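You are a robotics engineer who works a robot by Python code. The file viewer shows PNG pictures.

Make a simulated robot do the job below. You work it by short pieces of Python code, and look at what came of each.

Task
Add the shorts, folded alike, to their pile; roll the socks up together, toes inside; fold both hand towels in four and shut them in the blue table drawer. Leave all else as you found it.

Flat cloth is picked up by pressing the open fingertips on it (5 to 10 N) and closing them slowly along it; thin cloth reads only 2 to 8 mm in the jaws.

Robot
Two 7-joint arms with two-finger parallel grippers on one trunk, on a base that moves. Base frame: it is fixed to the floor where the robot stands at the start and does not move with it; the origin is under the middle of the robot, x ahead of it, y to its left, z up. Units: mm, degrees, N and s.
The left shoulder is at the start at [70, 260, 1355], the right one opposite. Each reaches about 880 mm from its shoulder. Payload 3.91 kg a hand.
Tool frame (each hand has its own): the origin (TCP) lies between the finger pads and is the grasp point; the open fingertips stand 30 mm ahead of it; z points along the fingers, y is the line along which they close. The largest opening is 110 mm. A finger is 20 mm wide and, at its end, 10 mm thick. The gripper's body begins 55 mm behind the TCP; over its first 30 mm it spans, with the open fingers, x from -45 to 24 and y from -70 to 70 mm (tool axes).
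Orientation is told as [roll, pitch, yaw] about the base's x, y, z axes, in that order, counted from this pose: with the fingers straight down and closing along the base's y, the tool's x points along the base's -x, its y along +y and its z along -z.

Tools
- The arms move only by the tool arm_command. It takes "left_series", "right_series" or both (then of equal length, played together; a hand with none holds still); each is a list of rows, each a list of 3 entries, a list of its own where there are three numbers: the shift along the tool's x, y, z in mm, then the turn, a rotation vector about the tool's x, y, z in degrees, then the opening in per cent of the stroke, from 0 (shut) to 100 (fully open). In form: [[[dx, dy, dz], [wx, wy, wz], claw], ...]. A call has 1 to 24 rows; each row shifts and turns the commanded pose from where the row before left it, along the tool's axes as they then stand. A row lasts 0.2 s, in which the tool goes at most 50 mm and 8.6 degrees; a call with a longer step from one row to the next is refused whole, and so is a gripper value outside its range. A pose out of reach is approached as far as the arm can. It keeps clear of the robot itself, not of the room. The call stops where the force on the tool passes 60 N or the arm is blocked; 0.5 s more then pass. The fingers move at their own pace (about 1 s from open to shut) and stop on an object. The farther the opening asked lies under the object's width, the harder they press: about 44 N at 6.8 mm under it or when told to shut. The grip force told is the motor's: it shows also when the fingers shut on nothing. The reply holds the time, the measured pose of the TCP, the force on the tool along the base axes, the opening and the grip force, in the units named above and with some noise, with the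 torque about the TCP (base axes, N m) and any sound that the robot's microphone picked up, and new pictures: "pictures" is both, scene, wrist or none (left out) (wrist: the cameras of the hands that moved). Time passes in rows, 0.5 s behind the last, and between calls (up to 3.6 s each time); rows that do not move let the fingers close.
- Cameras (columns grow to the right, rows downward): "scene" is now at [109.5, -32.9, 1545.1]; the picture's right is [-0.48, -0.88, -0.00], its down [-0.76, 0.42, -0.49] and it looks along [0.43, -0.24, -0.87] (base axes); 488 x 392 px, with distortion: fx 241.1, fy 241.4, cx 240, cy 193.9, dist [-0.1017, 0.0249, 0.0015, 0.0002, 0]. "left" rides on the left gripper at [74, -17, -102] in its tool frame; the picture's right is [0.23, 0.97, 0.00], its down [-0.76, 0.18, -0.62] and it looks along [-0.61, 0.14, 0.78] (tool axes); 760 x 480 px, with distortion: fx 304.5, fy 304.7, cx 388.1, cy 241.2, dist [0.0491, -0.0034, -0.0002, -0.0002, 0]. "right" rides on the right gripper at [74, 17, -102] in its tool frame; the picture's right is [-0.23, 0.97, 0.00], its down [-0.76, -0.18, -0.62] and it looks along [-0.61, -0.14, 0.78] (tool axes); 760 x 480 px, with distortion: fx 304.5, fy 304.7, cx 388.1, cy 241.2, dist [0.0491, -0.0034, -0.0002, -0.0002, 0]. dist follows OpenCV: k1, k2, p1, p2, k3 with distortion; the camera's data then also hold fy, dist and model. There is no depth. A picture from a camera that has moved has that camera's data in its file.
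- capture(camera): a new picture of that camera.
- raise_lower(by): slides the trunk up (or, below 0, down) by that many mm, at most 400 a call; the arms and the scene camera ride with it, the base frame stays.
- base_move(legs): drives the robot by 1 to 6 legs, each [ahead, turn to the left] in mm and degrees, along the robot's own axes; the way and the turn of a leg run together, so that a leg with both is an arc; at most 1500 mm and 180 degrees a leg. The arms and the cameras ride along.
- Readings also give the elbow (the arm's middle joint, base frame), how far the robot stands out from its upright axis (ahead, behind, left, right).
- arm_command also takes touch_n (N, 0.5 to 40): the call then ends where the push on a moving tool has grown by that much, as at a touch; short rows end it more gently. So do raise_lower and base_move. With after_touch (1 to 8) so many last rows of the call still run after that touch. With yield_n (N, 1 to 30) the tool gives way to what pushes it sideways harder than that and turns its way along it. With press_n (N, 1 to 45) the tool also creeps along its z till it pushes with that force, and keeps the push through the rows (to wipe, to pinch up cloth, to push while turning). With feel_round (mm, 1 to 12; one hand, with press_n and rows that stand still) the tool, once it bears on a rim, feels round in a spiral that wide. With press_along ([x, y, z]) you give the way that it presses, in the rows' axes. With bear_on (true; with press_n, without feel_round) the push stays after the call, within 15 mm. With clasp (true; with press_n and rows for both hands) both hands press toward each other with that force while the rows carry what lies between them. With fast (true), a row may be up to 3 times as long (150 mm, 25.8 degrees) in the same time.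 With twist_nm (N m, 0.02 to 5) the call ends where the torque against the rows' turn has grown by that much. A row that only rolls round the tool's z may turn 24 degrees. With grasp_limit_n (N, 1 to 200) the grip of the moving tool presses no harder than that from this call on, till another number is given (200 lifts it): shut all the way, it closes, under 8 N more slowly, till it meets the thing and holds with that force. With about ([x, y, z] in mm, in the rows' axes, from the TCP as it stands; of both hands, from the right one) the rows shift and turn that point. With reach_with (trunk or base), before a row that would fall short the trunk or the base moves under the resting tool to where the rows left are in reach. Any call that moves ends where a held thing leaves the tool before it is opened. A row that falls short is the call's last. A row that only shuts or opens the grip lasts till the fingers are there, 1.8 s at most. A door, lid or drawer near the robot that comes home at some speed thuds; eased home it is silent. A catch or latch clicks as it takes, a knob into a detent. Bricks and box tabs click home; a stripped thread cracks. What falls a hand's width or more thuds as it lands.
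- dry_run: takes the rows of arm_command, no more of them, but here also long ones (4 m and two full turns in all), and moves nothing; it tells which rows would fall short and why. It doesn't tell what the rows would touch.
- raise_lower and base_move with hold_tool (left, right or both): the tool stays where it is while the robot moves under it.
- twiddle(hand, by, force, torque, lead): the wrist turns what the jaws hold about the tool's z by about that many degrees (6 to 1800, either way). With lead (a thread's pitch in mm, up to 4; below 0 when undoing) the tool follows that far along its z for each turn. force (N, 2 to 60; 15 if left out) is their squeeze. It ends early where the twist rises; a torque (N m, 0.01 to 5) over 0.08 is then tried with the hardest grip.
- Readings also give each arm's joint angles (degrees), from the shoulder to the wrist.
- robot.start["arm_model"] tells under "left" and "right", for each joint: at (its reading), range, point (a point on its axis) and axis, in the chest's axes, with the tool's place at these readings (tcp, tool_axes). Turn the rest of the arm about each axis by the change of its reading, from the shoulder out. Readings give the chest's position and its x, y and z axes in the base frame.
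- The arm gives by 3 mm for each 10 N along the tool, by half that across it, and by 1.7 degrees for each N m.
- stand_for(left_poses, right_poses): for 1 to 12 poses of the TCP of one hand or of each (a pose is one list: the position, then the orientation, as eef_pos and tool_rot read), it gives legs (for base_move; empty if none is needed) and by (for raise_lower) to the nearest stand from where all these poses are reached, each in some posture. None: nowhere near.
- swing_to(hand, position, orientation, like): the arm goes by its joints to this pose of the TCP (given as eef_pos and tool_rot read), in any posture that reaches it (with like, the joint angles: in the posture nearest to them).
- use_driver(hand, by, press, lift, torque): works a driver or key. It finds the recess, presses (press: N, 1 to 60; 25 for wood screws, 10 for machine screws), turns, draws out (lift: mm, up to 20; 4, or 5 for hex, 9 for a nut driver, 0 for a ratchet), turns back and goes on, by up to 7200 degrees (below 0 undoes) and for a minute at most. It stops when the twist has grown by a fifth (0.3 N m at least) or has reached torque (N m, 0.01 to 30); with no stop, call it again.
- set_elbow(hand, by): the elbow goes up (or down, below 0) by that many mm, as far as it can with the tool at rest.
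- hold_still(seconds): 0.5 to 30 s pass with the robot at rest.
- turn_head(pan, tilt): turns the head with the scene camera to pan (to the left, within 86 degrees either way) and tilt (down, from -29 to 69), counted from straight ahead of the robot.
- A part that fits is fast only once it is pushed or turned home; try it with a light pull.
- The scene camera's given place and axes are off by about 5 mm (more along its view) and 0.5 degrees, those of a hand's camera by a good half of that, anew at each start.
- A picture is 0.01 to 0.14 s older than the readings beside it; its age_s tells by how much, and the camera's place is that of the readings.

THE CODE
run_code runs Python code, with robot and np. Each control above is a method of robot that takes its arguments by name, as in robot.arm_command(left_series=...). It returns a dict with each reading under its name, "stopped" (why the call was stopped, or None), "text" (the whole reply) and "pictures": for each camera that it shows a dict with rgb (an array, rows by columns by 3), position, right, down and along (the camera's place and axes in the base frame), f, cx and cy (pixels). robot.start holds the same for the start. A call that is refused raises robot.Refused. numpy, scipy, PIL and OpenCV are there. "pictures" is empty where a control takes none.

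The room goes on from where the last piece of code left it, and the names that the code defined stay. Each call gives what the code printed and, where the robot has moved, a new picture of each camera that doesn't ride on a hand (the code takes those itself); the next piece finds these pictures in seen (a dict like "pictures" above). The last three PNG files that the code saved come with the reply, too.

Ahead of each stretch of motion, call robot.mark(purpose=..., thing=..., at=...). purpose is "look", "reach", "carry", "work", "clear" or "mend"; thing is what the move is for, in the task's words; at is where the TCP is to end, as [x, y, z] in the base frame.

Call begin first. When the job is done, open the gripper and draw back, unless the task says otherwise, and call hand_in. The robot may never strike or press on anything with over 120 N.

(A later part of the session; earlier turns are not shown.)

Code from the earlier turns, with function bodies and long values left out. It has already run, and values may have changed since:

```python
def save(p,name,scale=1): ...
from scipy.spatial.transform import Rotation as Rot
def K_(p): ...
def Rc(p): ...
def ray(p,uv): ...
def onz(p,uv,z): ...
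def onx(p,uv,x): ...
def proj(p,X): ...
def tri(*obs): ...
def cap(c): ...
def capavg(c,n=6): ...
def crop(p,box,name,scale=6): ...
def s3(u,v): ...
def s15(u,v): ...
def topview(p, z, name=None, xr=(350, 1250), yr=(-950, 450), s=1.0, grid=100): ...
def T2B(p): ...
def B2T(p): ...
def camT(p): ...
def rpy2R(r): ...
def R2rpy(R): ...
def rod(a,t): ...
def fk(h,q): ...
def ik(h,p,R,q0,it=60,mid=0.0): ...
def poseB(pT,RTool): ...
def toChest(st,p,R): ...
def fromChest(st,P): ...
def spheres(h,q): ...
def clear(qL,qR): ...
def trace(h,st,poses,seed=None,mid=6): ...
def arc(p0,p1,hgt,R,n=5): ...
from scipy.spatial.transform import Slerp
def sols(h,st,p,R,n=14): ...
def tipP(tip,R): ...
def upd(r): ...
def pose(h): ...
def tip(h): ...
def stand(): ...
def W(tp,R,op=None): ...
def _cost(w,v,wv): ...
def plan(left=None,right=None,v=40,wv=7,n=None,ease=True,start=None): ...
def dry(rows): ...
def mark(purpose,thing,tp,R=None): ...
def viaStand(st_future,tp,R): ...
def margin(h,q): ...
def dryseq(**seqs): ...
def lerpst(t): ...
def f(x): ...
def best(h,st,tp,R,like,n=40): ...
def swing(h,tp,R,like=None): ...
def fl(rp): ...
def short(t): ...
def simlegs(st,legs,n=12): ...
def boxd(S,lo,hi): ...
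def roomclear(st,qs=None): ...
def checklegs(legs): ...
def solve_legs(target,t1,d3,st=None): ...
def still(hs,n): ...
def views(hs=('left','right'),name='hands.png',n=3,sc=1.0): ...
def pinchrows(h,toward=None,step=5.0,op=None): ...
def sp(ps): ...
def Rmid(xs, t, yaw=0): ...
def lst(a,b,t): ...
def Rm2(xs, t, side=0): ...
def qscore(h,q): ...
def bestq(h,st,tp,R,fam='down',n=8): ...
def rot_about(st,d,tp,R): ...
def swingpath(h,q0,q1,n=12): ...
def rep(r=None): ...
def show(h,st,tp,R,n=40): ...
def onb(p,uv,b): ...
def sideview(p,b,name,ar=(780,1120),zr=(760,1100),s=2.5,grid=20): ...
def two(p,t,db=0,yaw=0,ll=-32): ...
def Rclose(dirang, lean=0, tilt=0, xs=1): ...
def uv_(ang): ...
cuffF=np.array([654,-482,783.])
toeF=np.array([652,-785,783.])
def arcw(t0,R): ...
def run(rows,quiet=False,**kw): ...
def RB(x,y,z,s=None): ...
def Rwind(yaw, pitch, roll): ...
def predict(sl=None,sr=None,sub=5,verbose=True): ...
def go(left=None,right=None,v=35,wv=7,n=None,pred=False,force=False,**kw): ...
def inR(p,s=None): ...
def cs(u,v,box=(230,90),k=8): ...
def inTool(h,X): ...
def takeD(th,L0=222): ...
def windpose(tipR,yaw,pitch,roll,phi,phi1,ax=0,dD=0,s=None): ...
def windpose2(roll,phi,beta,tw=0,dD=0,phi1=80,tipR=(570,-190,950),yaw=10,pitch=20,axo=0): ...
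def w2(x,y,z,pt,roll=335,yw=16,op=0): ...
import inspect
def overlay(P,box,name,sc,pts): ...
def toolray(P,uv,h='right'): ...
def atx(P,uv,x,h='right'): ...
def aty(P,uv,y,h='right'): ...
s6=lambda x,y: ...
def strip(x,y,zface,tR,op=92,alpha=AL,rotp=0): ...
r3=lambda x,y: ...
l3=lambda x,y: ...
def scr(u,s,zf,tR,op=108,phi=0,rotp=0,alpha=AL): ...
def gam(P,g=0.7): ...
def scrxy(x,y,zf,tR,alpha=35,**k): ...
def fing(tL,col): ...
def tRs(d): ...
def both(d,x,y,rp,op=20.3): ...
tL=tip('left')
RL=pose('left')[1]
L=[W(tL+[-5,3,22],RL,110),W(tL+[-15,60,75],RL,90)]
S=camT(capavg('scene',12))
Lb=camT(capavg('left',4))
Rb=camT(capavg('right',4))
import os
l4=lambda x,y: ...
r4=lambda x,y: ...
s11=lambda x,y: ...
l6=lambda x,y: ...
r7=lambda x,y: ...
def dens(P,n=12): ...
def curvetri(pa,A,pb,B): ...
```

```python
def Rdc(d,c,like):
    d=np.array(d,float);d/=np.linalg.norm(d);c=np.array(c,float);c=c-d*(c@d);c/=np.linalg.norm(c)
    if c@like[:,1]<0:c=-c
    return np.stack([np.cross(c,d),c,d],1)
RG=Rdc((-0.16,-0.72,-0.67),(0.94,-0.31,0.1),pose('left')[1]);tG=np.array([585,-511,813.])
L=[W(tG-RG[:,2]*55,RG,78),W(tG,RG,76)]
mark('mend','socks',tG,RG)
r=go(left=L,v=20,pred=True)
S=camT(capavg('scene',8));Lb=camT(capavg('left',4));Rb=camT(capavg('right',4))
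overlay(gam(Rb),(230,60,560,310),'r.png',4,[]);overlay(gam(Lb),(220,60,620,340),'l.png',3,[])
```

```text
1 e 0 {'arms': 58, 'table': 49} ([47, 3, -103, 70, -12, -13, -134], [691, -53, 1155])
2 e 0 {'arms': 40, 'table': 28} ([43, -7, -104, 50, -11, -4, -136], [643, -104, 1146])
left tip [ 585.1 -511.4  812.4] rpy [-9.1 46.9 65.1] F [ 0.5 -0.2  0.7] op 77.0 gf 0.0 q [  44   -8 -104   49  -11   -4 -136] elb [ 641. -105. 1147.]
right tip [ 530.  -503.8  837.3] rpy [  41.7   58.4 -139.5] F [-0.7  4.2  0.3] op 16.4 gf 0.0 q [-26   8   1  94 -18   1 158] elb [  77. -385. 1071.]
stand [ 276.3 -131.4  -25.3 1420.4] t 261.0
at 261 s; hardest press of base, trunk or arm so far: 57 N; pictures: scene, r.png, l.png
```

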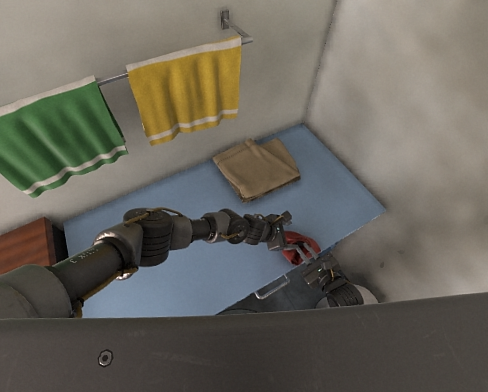

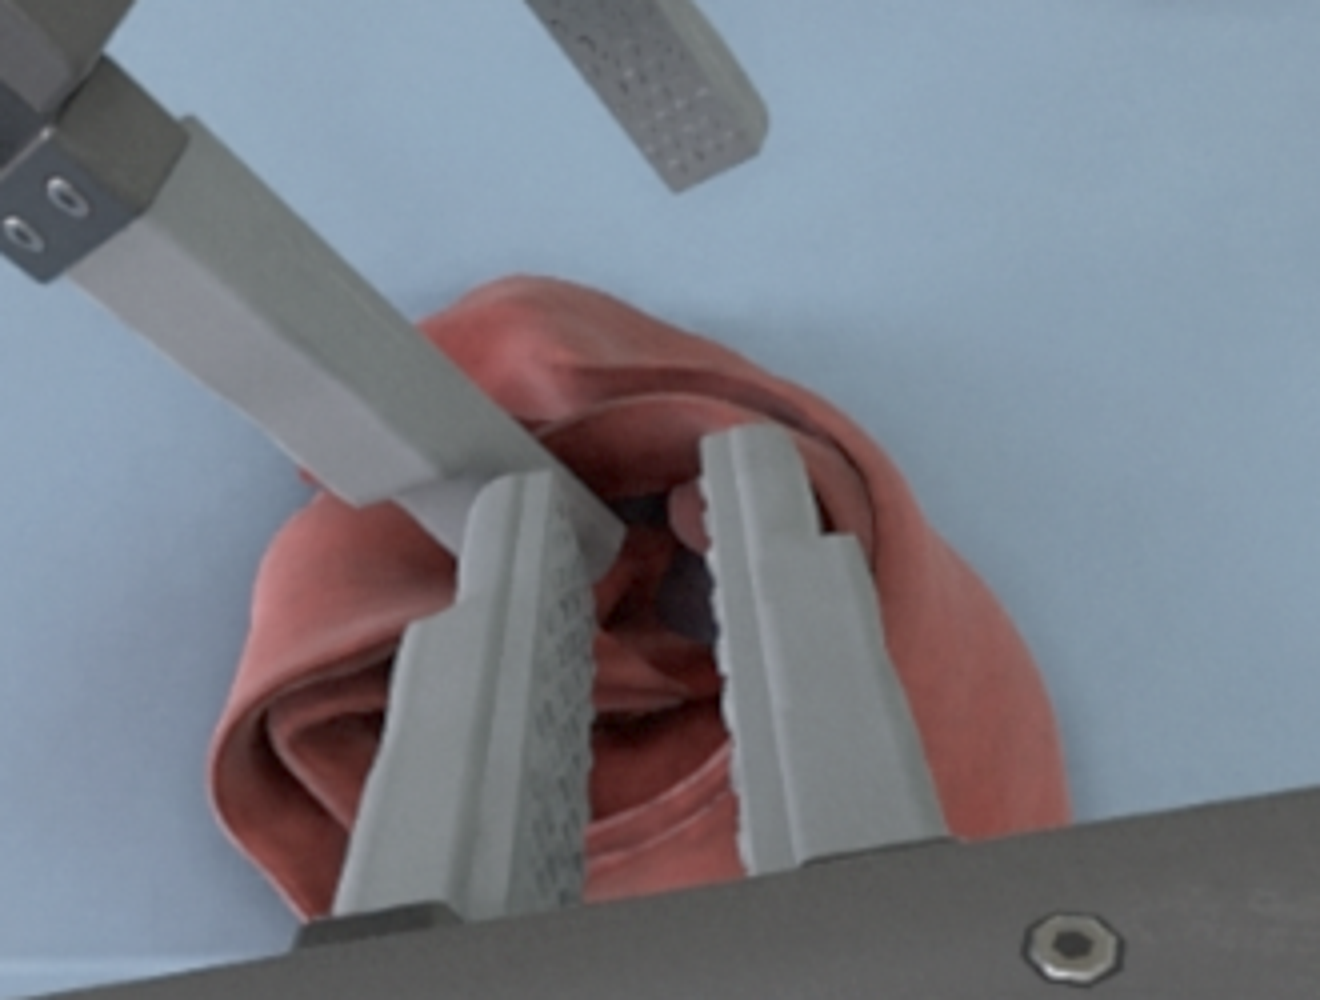

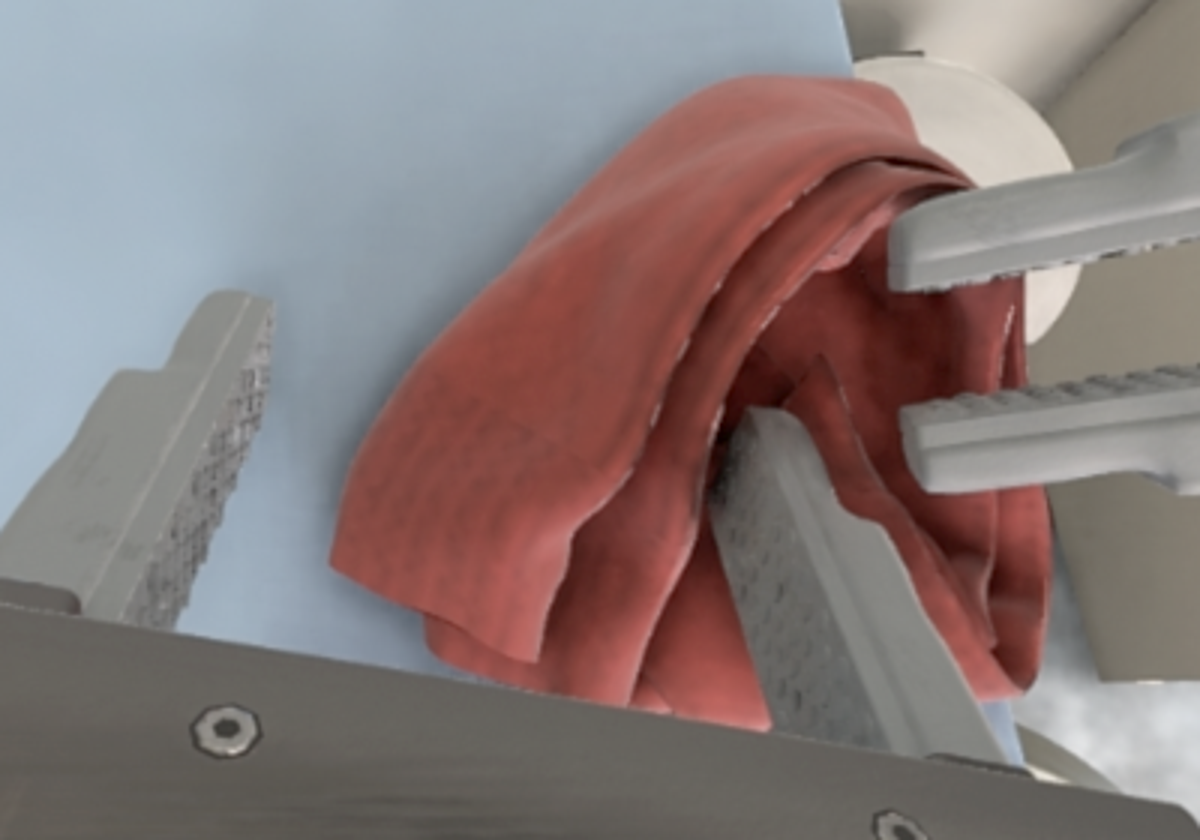

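```python
L=[W(tG+RG[:,2]*4+[-2,0,0],RG,50),W(tG+RG[:,2]*13+[-5,1,0],RG,22),W(tG+RG[:,2]*13+[-5,1,0],RG,0)]
mark('mend','socks',L[-1][0],RG)
rows=plan(left=L,n=6);rows['left']+=[[[0,0,0],[0,0,0],0.]]*2
r=run(rows)
Lb=camT(capavg('left',4));Rb=camT(capavg('right',4))
overlay(gam(Rb),(230,60,560,310),'r.png',4,[]);overlay(gam(Lb),(220,40,620,320),'l.png',3,[])
```

```text
left_mean force : [0.4, -0.28, 0.66]
   right_mean force : [-1.37, 4.0, 0.25]
left tip [ 577.6 -518.9  804.6] rpy [-9.  47.2 65.2] F [ 0.4 -0.3  0.7] op 3.5 gf 44.3 q [  42  -10 -104   45  -10   -2 -136] elb [ 626. -116. 1144.]
right tip [ 530.  -503.7  837.2] rpy [  41.7   58.3 -139.4] F [-0.7  4.3  0.3] op 16.4 gf 0.0 q [-26   8   1  94 -18   1 158] elb [  77. -385. 1071.]
stand [ 276.3 -131.4  -25.3 1420.4] t 263.4
at 263 s; hardest press of base, trunk or arm so far: 57 N; pictures: scene, r.png, l.png
```

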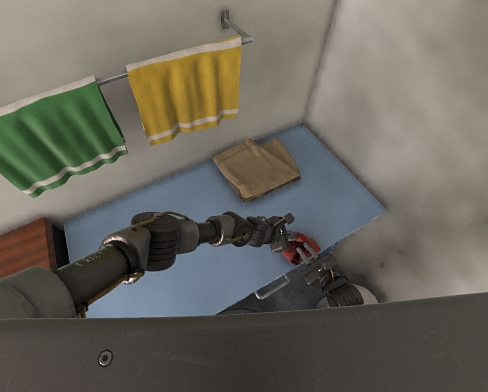

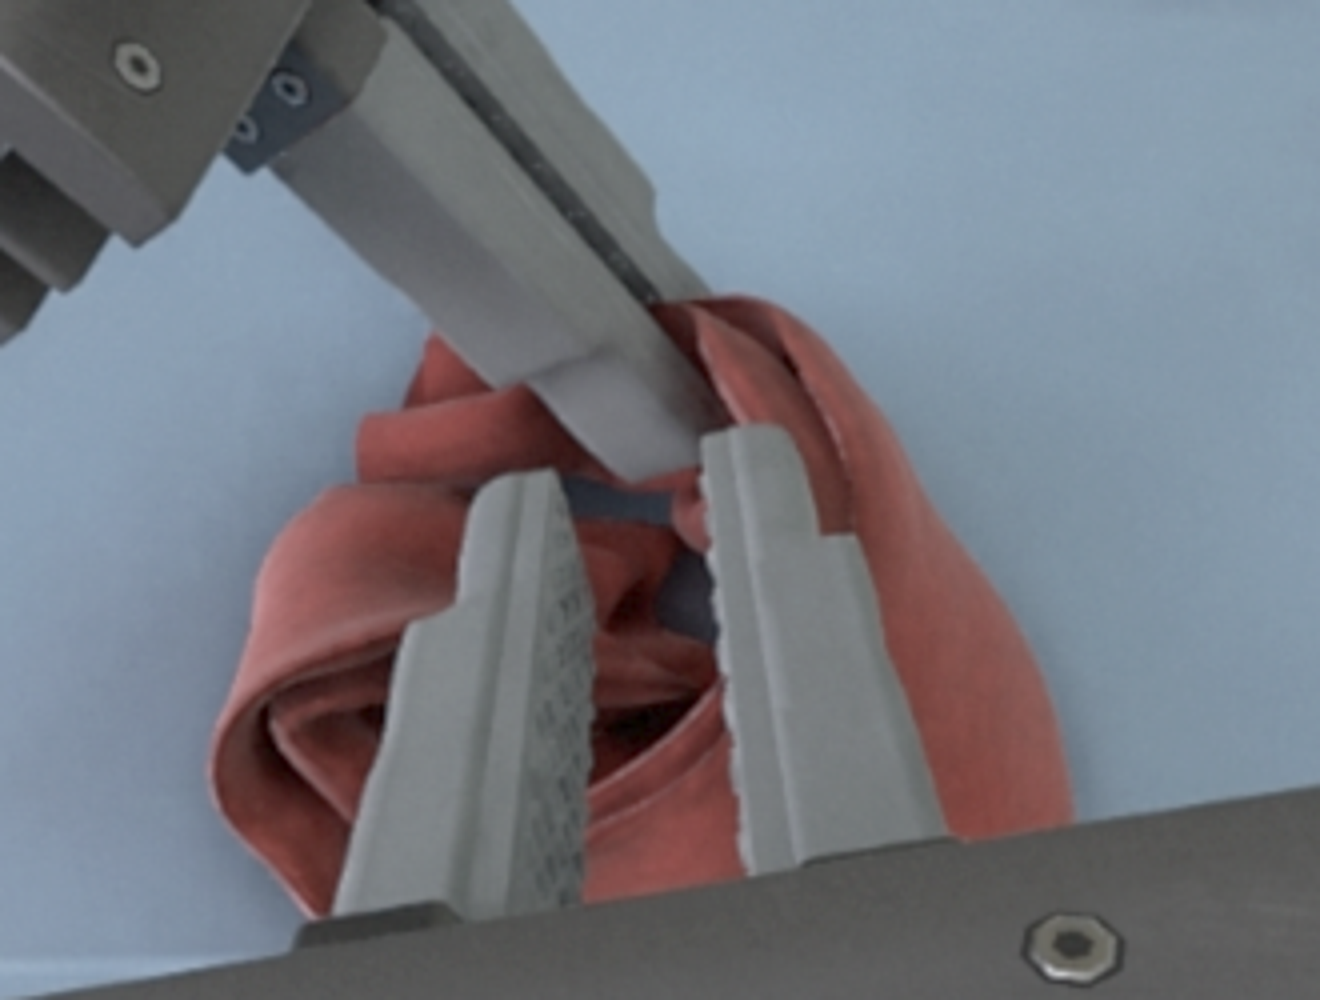

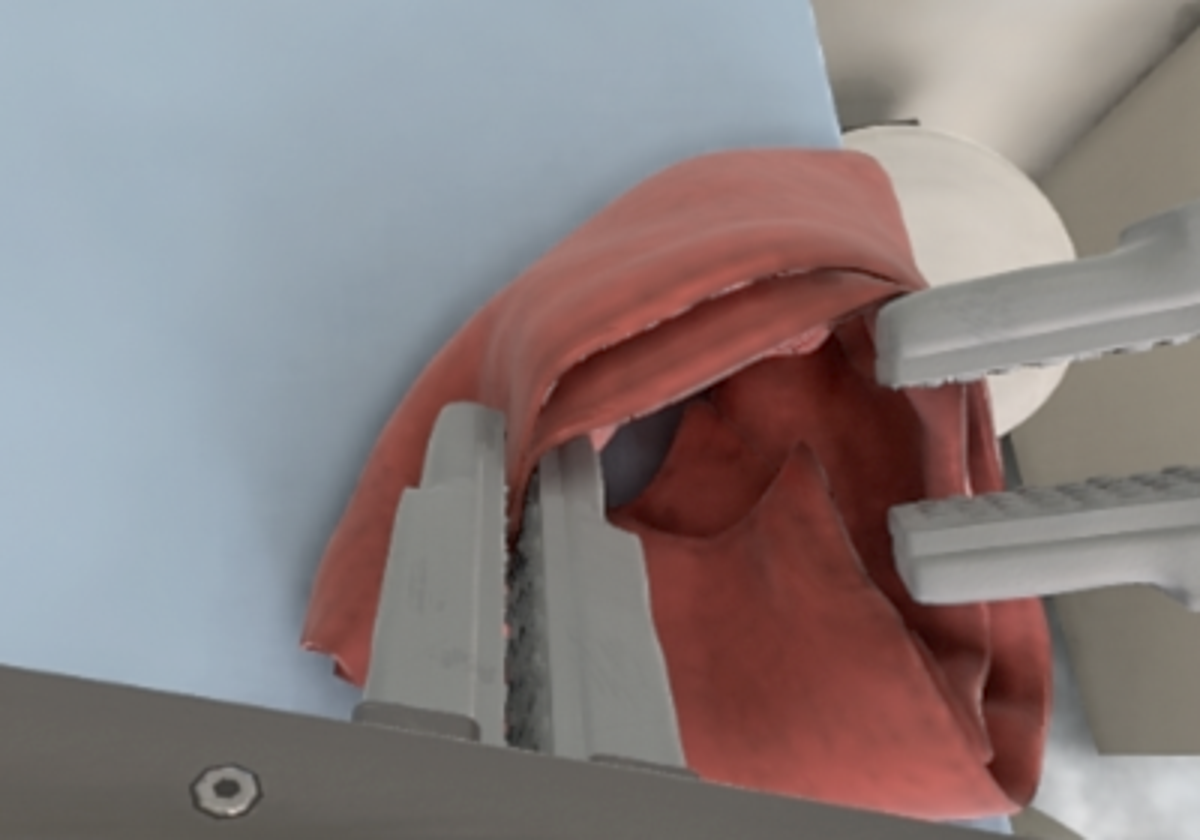

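```python
src=inspect.getsource(plan).replace('np.linalg.norm(w)>8.5','np.linalg.norm(w)>WMAX');WMAX=8.5;exec(src)
st=stand();tL=tip('left');RL=pose('left')[1];tR=tip('right');RR=pose('right')[1]
RH=Rwind(-112,12,-90);print(RH.round(2))
YW=38
Lw=[W(tL+[45,5,45],RL,0),W([650,-470,980],Rot.from_matrix([RL,RH]).mean().as_matrix(),0),W([640,-410,1135],RH,0)]
tp=np.array([665,-440,895.]);
def wr(back,roll,pt=10,yw=YW,op=0,tp=None):
    R=Rwind(yw,pt,roll);return W((globals()['tp'] if tp is None else np.array(tp,float))-R[:,2]*back,R,op)
predict([(st,w[0],w[1]) for w in Lw],None)
seq=[W(tR+[-25,0,15],Rwind(-4,21,300)),W([510,-525,870],Rwind(10,17,220)),W([530,-535,885],Rwind(24,13,130)),wr(110,50),wr(90,20),wr(0,20),wr(0,120,tp=[665,-440,1000]),wr(0,220,tp=[665,-440,1060]),wr(0,320,tp=[665,-440,1060]),wr(0,360,tp=[665,-440,1060]),wr(0,360,pt=15,tp=[650,-500,860]),wr(0,360,pt=15,tp=[610,-450,808])]
predict(None,[(st,w[0],w[1]) for w in seq]);
```

```text
[[ 0.93 -0.08 -0.37]
 [-0.37 -0.19 -0.91]
 [ 0.    0.98 -0.21]]
1 e 0 {'arms': 42, 'table': 29} ([49, -4, -102, 55, -15, -5, -133], [676, -98, 1168])
2 e 0 {'arms': 88, 'table': 49} ([49, 11, -79, 76, -32, 4, -94], [730, -8, 1177])
3 e 0 {'table': 49} ([39, 24, -58, 106, -36, -1, -42], [720, 88, 1153])
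1 e 0 {'arms': 43, 'cab': 83, 'table': 20} ([-30, 16, -5, 97, -12, 5, 126], [43, -418, 1090])
2 e 0 {'arms': 56, 'cab': 83, 'table': 20} ([-23, 35, -22, 93, -6, 17, 58], [53, -545, 1119])
3 e 0 {'arms': 71, 'table': 20} ([-6, 48, -45, 86, 2, 30, -21], [110, -634, 1149])
4 e 0 {'arms': 28, 'table': 20} ([16, 50, -69, 83, 5, 36, -94], [189, -678, 1169])
5 e 0 {'arms': 17, 'table': 20} ([21, 48, -76, 82, 10, 34, -121], [209, -678, 1167])
6 e 0 {'arms': -21, 'table': 20} ([25, 37, -77, 76, 8, 29, -122], [267, -642, 1134])
7 e 0 {'arms': -23, 'table': 20} ([16, 43, -52, 98, -13, 15, -26], [217, -658, 1146])
8 e 0 {'arms': 13, 'table': 20} ([11, 41, -34, 108, -27, 7, 76], [201, -645, 1135])
9 e 0 {'arms': 33, 'table': 20} ([5, 29, -14, 107, -48, 3, 170], [203, -583, 1091])
10 e 69 {'arms': 7, 'table': 20} ([4, 0, 23, 89, -82, -3, 170], [275, -430, 1045])
11 e 50 {'arms': -7, 'table': 20} ([14, 14, 12, 44, -78, 0, 154], [296, -535, 1074])
12 e 0 {'arms': -21, 'table': 12} ([10, 12, 9, 38, -75, 5, 144], [279, -512, 1062])
at 263 s; hardest press of base, trunk or arm so far: 57 N; pictures: none, as the robot has not moved
```

```python
Lw=[W(tL+[40,5,30],RL,0),W([650,-480,930],Slerp([0,1],Rot.from_matrix([RL,RH]))(0.35).as_matrix(),0),W([648,-440,1050],Slerp([0,1],Rot.from_matrix([RL,RH]))(0.75).as_matrix(),0),W([642,-415,1120],RH,0),W([640,-410,1135],RH,0)]
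Rw=[W(tR+[-22,0,10],Rwind(-4,22,310),16),W([505,-522,865],Rwind(8,18,225),20),W([525,-535,880],Rwind(22,14,135),28),wr(135,50,op=34),wr(120,0,op=36)]
WMAX=22
rows=plan(left=Lw,right=Rw,v=35,wv=17);WMAX=8.5
print(len(rows['left']),max(np.linalg.norm(r[1]) for r in rows['left']),max(np.linalg.norm(r[1]) for r in rows['right']))
predict([(st,w[0],w[1]) for w in Lw],[(st,w[0],w[1]) for w in Rw])
txt=dry(rows);print(short(txt))
if 'every' in txt:
    mark('mend','socks',Lw[-1][0],RH)
    r=run(rows,fast=True)
    robot.hold_still(seconds=1.0)
    Lb,Rb=views(['left','right'],'hands.png',2)
```

```text
22 6.926020595551244 16.777727753483187
1 e 0 {'arms': 48, 'cab': 89, 'table': 26} ([47, -6, -103, 51, -13, -3, -134], [665, -103, 1162]) ([-30, 14, -4, 97, -14, 4, 135], [49, -411, 1086])
2 e 0 {'cab': 84, 'table': 62} ([50, 7, -86, 68, -28, 3, -108], [721, -34, 1177]) ([-24, 34, -20, 94, -5, 15, 62], [47, -533, 1116])
3 e 0 {'table': 78} ([44, 18, -68, 90, -36, 4, -70], [730, 44, 1165]) ([-8, 47, -43, 87, 2, 28, -17], [102, -627, 1147])
4 e 0 {'table': 65} ([38, 23, -59, 104, -36, 0, -45], [716, 84, 1149]) ([15, 53, -68, 84, 6, 38, -94], [175, -685, 1179])
5 e 0 {'table': 86} ([39, 24, -58, 106, -36, -1, -42], [720, 88, 1154]) ([21, 52, -79, 83, 14, 36, -139], [196, -690, 1182])
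every row is in reach
left tip [ 641.  -409.6 1135.1] rpy [7.790e+01 1.000e-01 1.579e+02] F [ 0.5 -0.9  0.3] op 3.5 gf 43.3 q [ 39  24 -57 106 -37   0 -42] elb [ 719.   87. 1154.]
right tip [ 572.  -513.   915.9] rpy [ 1.000e-01  8.010e+01 -1.419e+02] F [-1.1  5.1  1.1] op 35.3 gf 0.0 q [  20   52  -78   83   13   37 -139] elb [ 194. -688. 1180.]
stand [ 276.3 -131.4  -25.3 1420.4] t 268.3
at 270 s; hardest press of base, trunk or arm so far: 57 N; pictures: scene, hands.png
```

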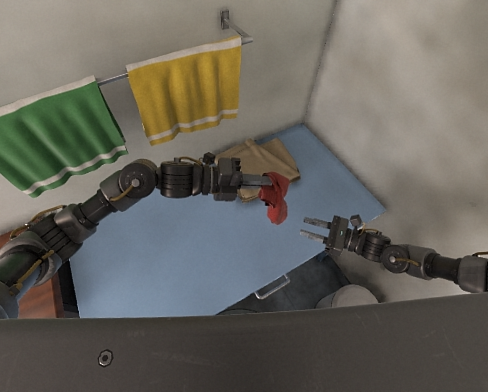

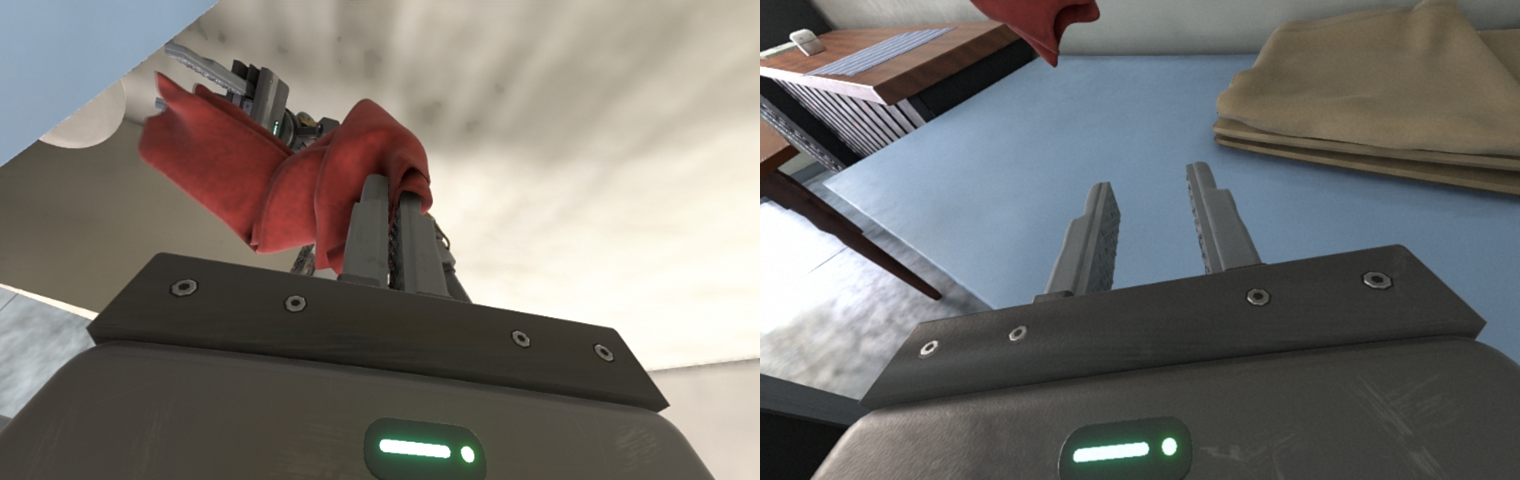

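```python
S=camT(capavg('scene',12));Lb=camT(capavg('left',6));Rb=camT(capavg('right',6))
overlay(gam(S),(230,155,330,245),'s.png',10,[])
overlay(gam(Rb),(180,0,380,100),'r.png',6,[]);overlay(gam(Lb),(120,40,460,300),'l.png',4,[])
print(tri((Rb,(294,67)),(Lb,(158,73))),tri((Rb,(294,67)),(Lb,(140,153))),tri((Rb,(339,15)),(Lb,(197,86))),tri((Rb,(339,15)),(Lb,(158,73))))
```

```text
(array([ 600.9, -463.4,  962.4]), [13.2, 13.2]) (array([ 594. , -430.6,  962.3]), [12.0, 12.0]) (array([ 604.5, -480.2,  979.1]), [1.1, 1.1]) (array([ 622.9, -461. ,  974. ]), [1.3, 1.3])
at 270 s; hardest press of base, trunk or arm so far: 57 N; pictures: s.png, r.png, l.png
```

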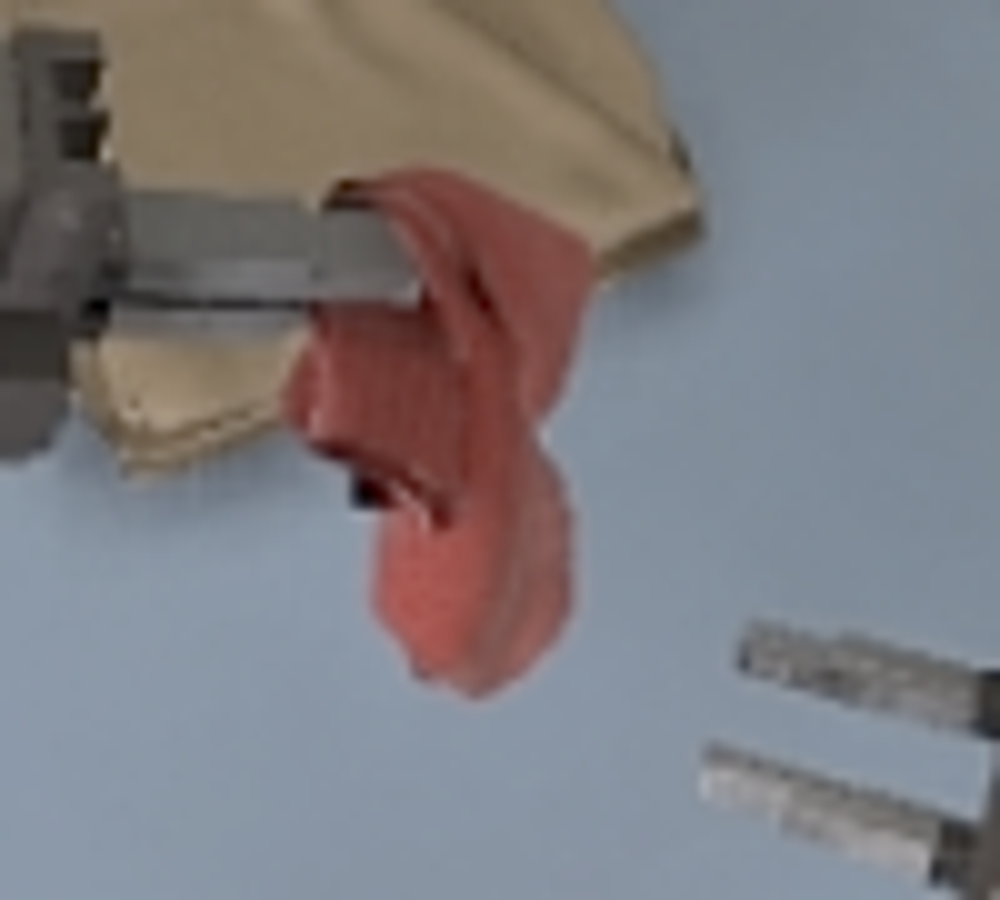

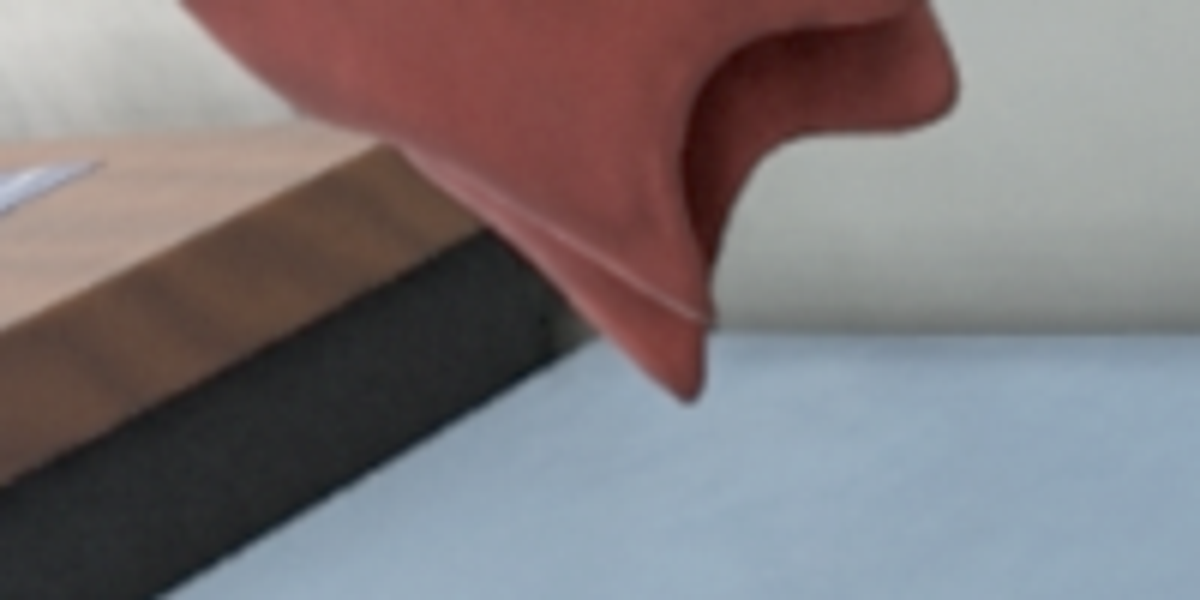

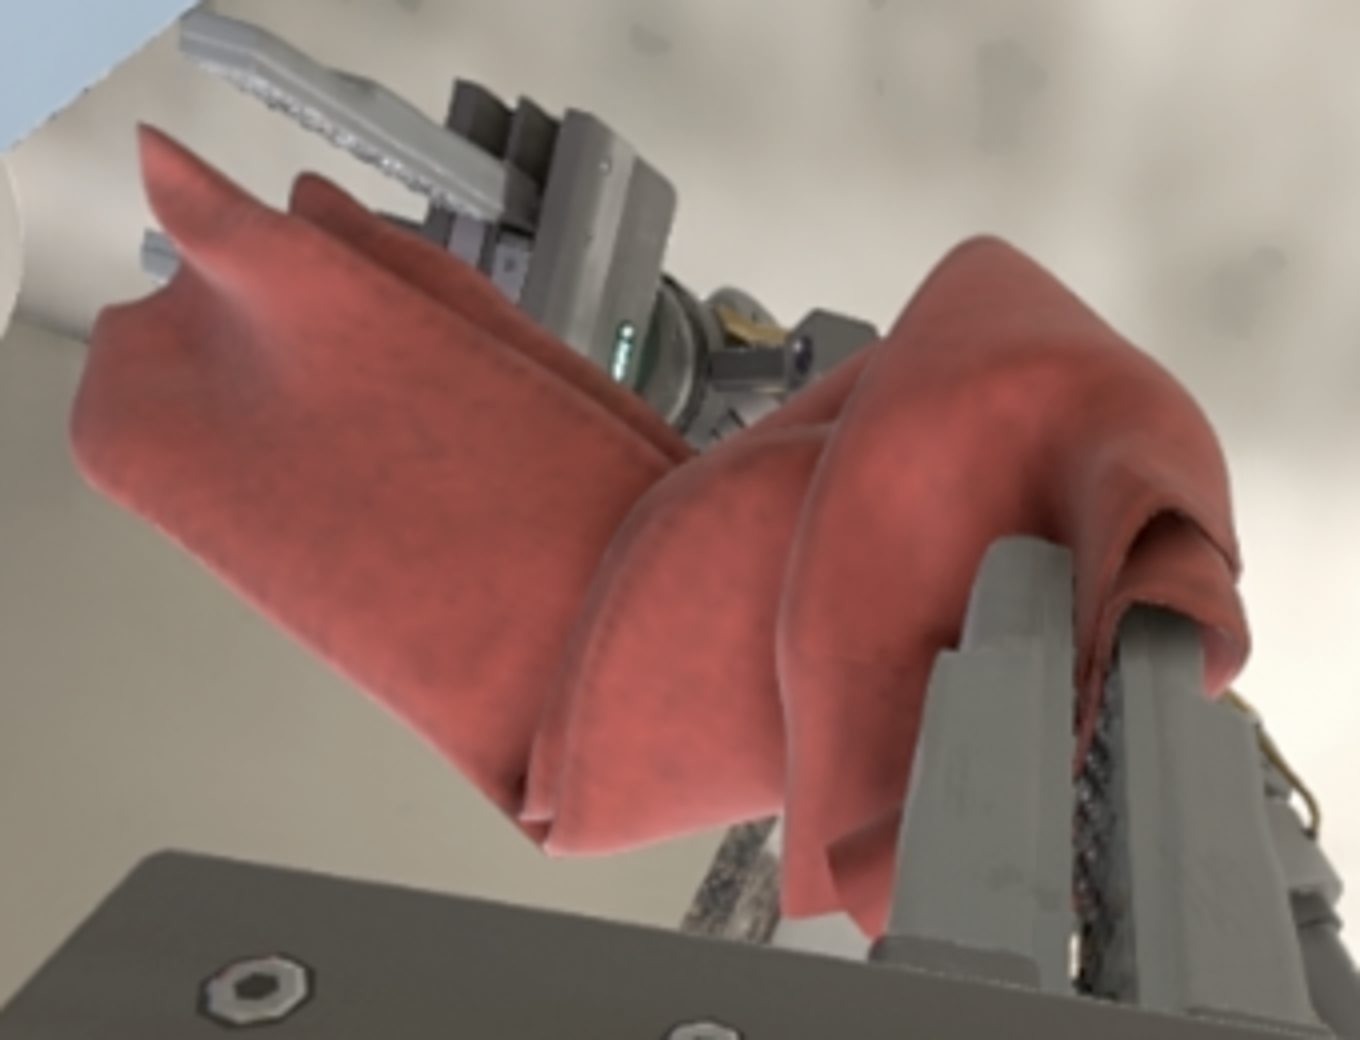

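```python
w=W([540,-540,985],Rwind(40,6,0),44)
mark('mend','socks',w[0],w[1])
r=go(right=w,v=30,pred=True)
S=camT(capavg('scene',12));Lb=camT(capavg('left',6));Rb=camT(capavg('right',6))
overlay(gam(Rb),(230,0,530,260),'r.png',4,[]);overlay(gam(Lb),(110,30,460,300),'l.png',4,[])
```

```text
1 e 0 {} ([19, 62, -76, 93, 15, 41, -136], [160, -717, 1230])
left tip [ 640.9 -409.8 1135.1] rpy [7.790e+01 1.000e-01 1.579e+02] F [ 0.5 -0.6  0.2] op 3.5 gf 44.5 q [ 39  24 -57 106 -37   0 -42] elb [ 719.   87. 1154.]
right tip [ 539.5 -539.3  986.1] rpy [-1.000e-01  8.380e+01 -1.402e+02] F [-1.2  5.4  0.7] op 44.4 gf 0.1 q [  20   62  -76   93   14   40 -136] elb [ 158. -717. 1230.]
stand [ 276.3 -131.4  -25.3 1420.3] t 270.9
at 271 s; hardest press of base, trunk or arm so far: 57 N; pictures: scene, r.png, l.png
```

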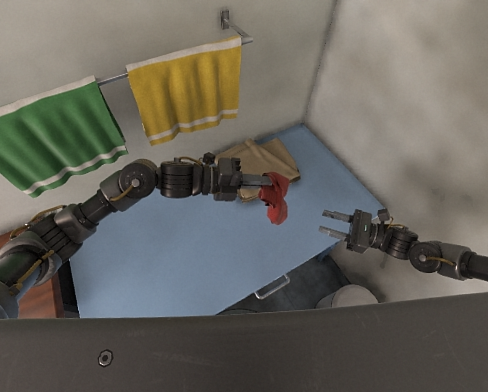

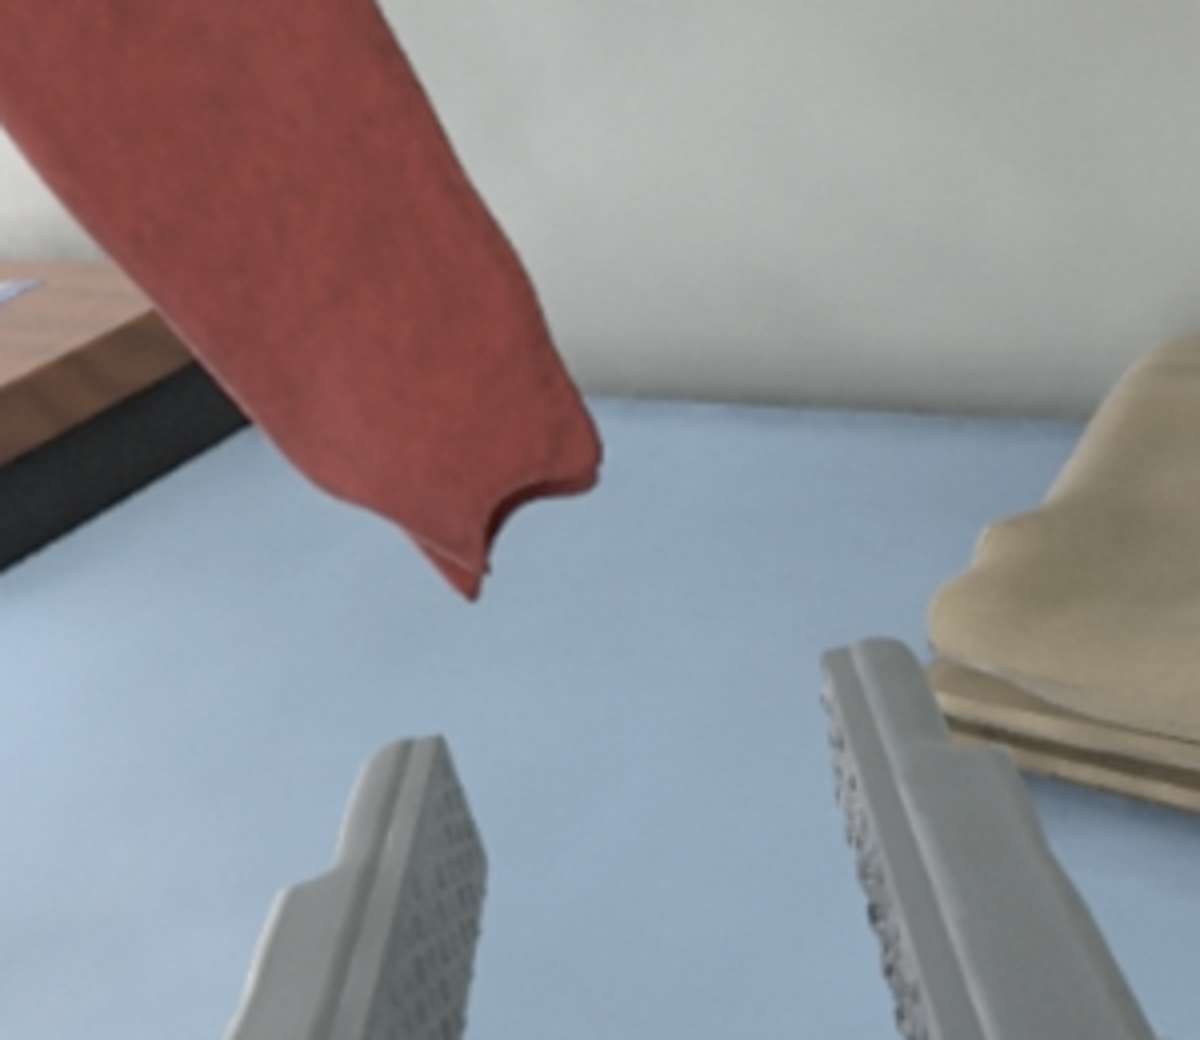

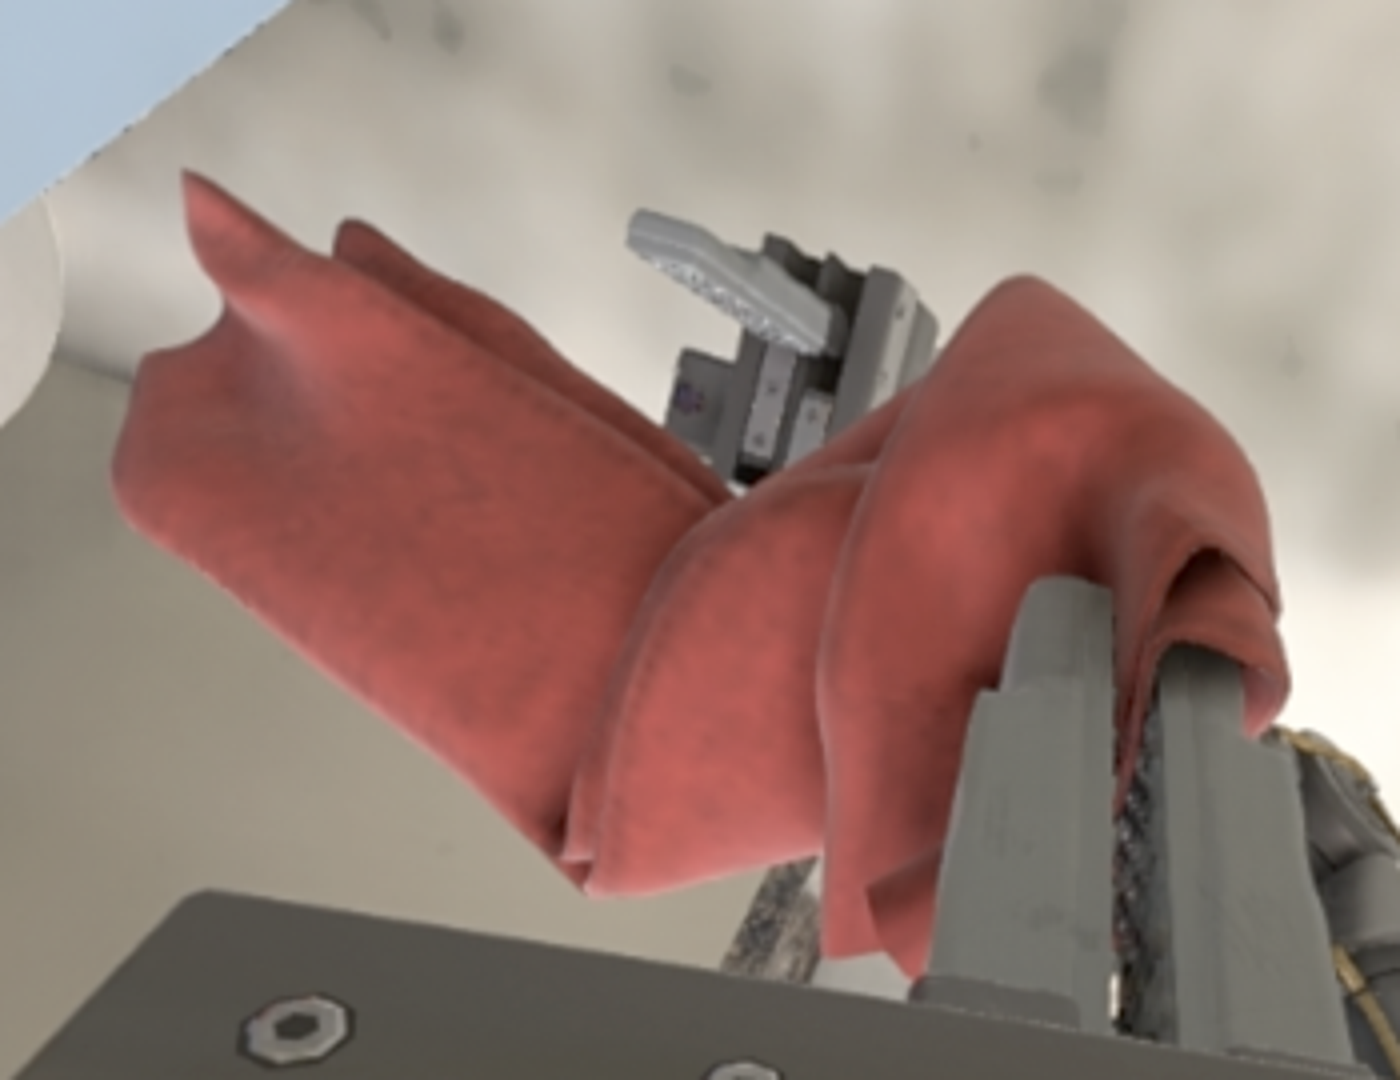

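```python
r4=lambda x,y:(230+x/4-.5,y/4-.5);l4=lambda x,y:(110+x/4-.5,30+y/4-.5)
RP=dict(cornR=(598,455),cornR2=(596,485),mid2=(487,572),tip1=(473,600),shL=(320,485))
LP=dict(A1=(185,172),A2=(350,220),m=(145,357),sh=(115,490),notch=(222,300))
for a in RP:
    for b in LP:
        X,e=tri((Rb,r4(*RP[a])),(Lb,l4(*LP[b])))
        if e[0]<5:print(a,b,X,e)
print('left edge');curvetri(Rb,[r4(*p) for p in((320,485),(250,420),(160,315),(70,210),(0,120))],Lb,[l4(*p) for p in((145,357),(115,490),(200,570),(400,720),(590,890))])
print('right edge 2');curvetri(Rb,[r4(*p) for p in((598,455),(550,350),(520,260),(460,160),(380,0))],Lb,[l4(*p) for p in((350,220),(440,280),(520,320),(620,400),(735,490))])
print('right edge 1');curvetri(Rb,[r4(*p) for p in((598,455),(550,350),(520,260),(460,160),(380,0))],Lb,[l4(*p) for p in((185,172),(310,250),(450,335),(600,435),(710,510))])
save(gam(Rb),'r.png',1.5);overlay(gam(S),(230,155,330,245),'s.png',10,[])
```

```text
cornR A1 [ 626.6 -456.6  977.7] [1.3, 1.3]
cornR A2 [ 611.5 -473.1  986.4] [0.5, 0.5]
cornR2 A1 [ 623.  -459.   973.9] [0.4, 0.4]
cornR2 A2 [ 607.9 -475.6  983.1] [0.4, 0.4]
mid2 m [ 600.5 -442.8  965.2] [2.3, 2.3]
mid2 notch [ 597.8 -454.8  969.3] [3.1, 3.1]
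tip1 m [ 596.  -444.1  962. ] [0.5, 0.5]
tip1 notch [ 593.5 -456.3  966.3] [4.9, 4.9]
shL sh [ 597.6 -412.2  981.7] [3.4, 3.4]
left edge
[310. 121.] (array([ 592.8, -413.6,  984.3]), [0.2, 0.2]) 1.5833333333333333
[292. 104.] (array([ 587.6, -408.5,  999. ]), [0.2, 0.2]) 2.25
[270.  78.] (array([ 582.6, -402.7, 1019.4]), [0.1, 0.1]) 2.8333333333333335
[247.  52.] (array([ 578.7, -396.3, 1037.5]), [0.6, 0.6]) 3.3333333333333335
[230.  30.] (array([ 577.6, -390.7, 1050.8]), [0.6, 0.6]) 3.6666666666666665
right edge 2
[379. 113.] (array([ 611.5, -473.1,  986.4]), [0.5, 0.5]) 0.0
[367.  87.] (array([ 616.7, -463.3, 1001.9]), [0.1, 0.1]) 0.5
[360.  64.] (array([ 623.9, -454.3, 1013.6]), [0.1, 0.1]) 0.75
[344.  40.] (array([ 614.5, -456.4, 1031.3]), [0.0, 0.0]) 2.3333333333333335
[324.  -0.] (array([ 617.5, -445.4, 1051.7]), [0.0, 0.0]) 3.1666666666666665
right edge 1
[379. 113.] (array([ 626.6, -456.6,  977.7]), [1.3, 1.3]) 0.0
[367.  87.] (array([ 634.3, -444.9,  994.1]), [0.0, 0.0]) 0.25
[360.  64.] (array([ 640.9, -436.2, 1007.6]), [0.1, 0.1]) 0.5
[344.  40.] (array([ 632.3, -436.8, 1026.7]), [0.1, 0.1]) 1.75
[324.  -0.] (array([ 631.6, -429.4, 1049.8]), [0.1, 0.1]) 2.6666666666666665
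at 271 s; hardest press of base, trunk or arm so far: 57 N; pictures: r.png, s.png
```

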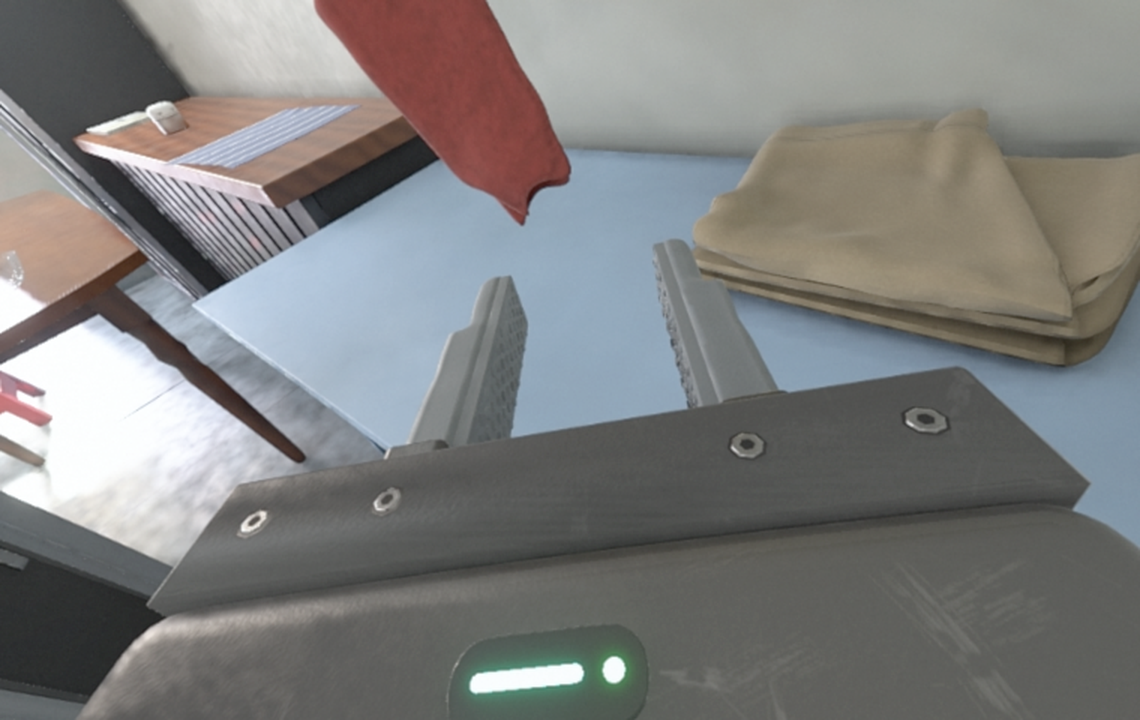

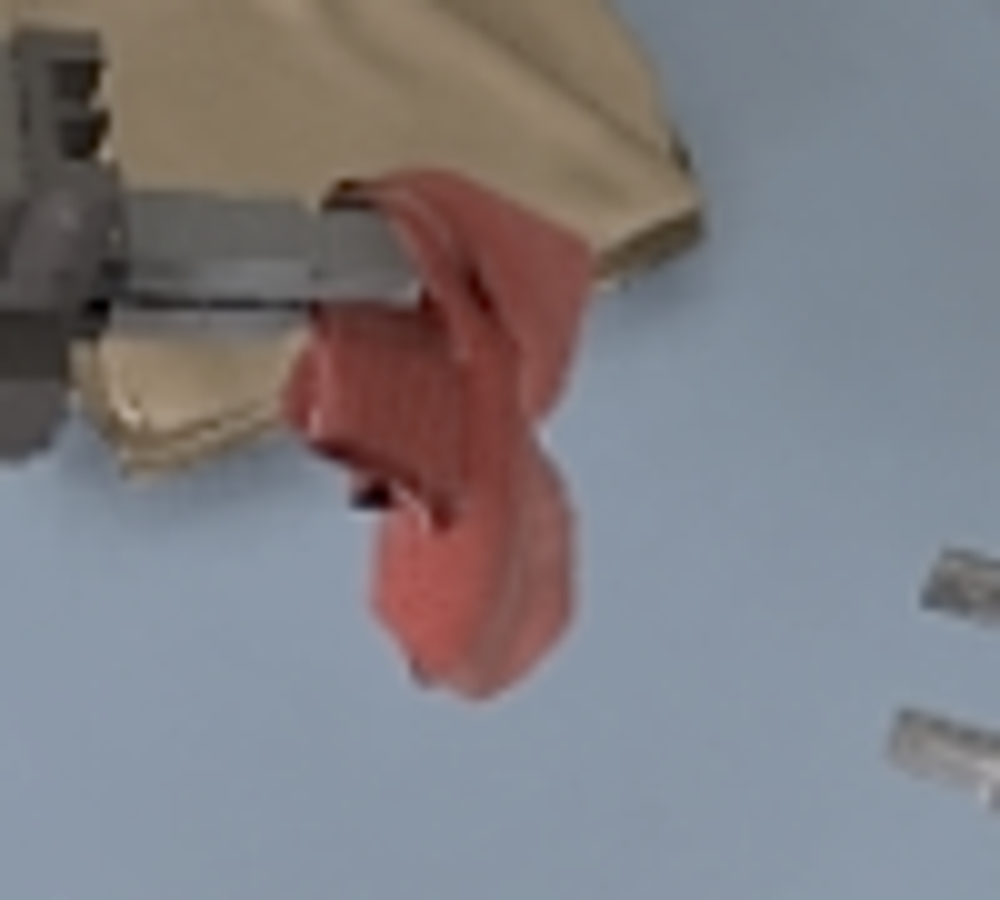

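```python
tL=tip('left');RL=pose('left')[1];st=stand()
Q=Rot.from_euler('z',50,degrees=True).as_matrix();c0=np.array([603,-440,975.]);c1=np.array([665,-470,1000.])
wl=W(c1+Q@(tL-c0),Q@RL,0)
RRg=Rwind(-9,-14,22)
wr_=W(c1+[0,0,5]-RRg[:,2]*85,RRg,46)
print(wl[0],wr_[0])
Lw=[W((tL+wl[0])/2,Rot.from_euler('z',25,degrees=True).as_matrix()@RL,0),wl];Rw=[W([545,-505,985],Rwind(15,-4,10),46),wr_]
predict([(st,w[0],w[1]) for w in Lw+[wl]],[(st,w[0],w[1]) for w in Rw+[W(c1,RRg)]])
mark('mend','socks',wr_[0],RRg)
r=go(left=Lw,right=Rw,v=25,wv=5.5)
if r:
    robot.hold_still(seconds=0.8)
    S=camT(capavg('scene',6));Lb=camT(capavg('left',4));Rb=camT(capavg('right',4))
    overlay(gam(Rb),(230,0,530,260),'r.png',4,[]);overlay(gam(Lb),(110,30,460,300),'l.png',4,[])
```

```text
[ 666.19839563 -421.52856516 1160.11145269] [ 583.54026906 -457.09804611  984.43663887]
1 e 0 {} ([27, 20, -55, 119, -20, -32, -48], [658, 93, 1103]) ([0, 51, -68, 98, 40, 27, -132], [120, -649, 1158])
2 e 0 {} ([8, 0, -54, 122, 23, -49, -98], [502, 23, 1048]) ([-7, 26, -62, 91, 56, 25, -133], [141, -514, 1070])
3 e 0 {} ([8, 0, -54, 122, 23, -49, -98], [502, 23, 1048]) ([2, 23, -60, 88, 51, 19, -133], [201, -517, 1062])
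left tip [ 666.5 -421.2 1159.6] rpy [ 7.770e+01 -1.000e-01 -1.519e+02] F [ 0.1 -0.3 -0.4] op 3.5 gf 43.8 q [  8   0 -54 122  23 -49 -97] elb [ 502.   24. 1048.]
right tip [ 583.1 -457.3  983.7] rpy [-123.9   64.    49.9] F [-0.5  5.7  1.2] op 44.4 gf 0.2 q [  -6   26  -62   91   56   25 -133] elb [ 141. -514. 1070.]
stand [ 276.3 -131.4  -25.3 1420.3] t 273.8
at 275 s; hardest press of base, trunk or arm so far: 57 N; pictures: scene, r.png, l.png
```

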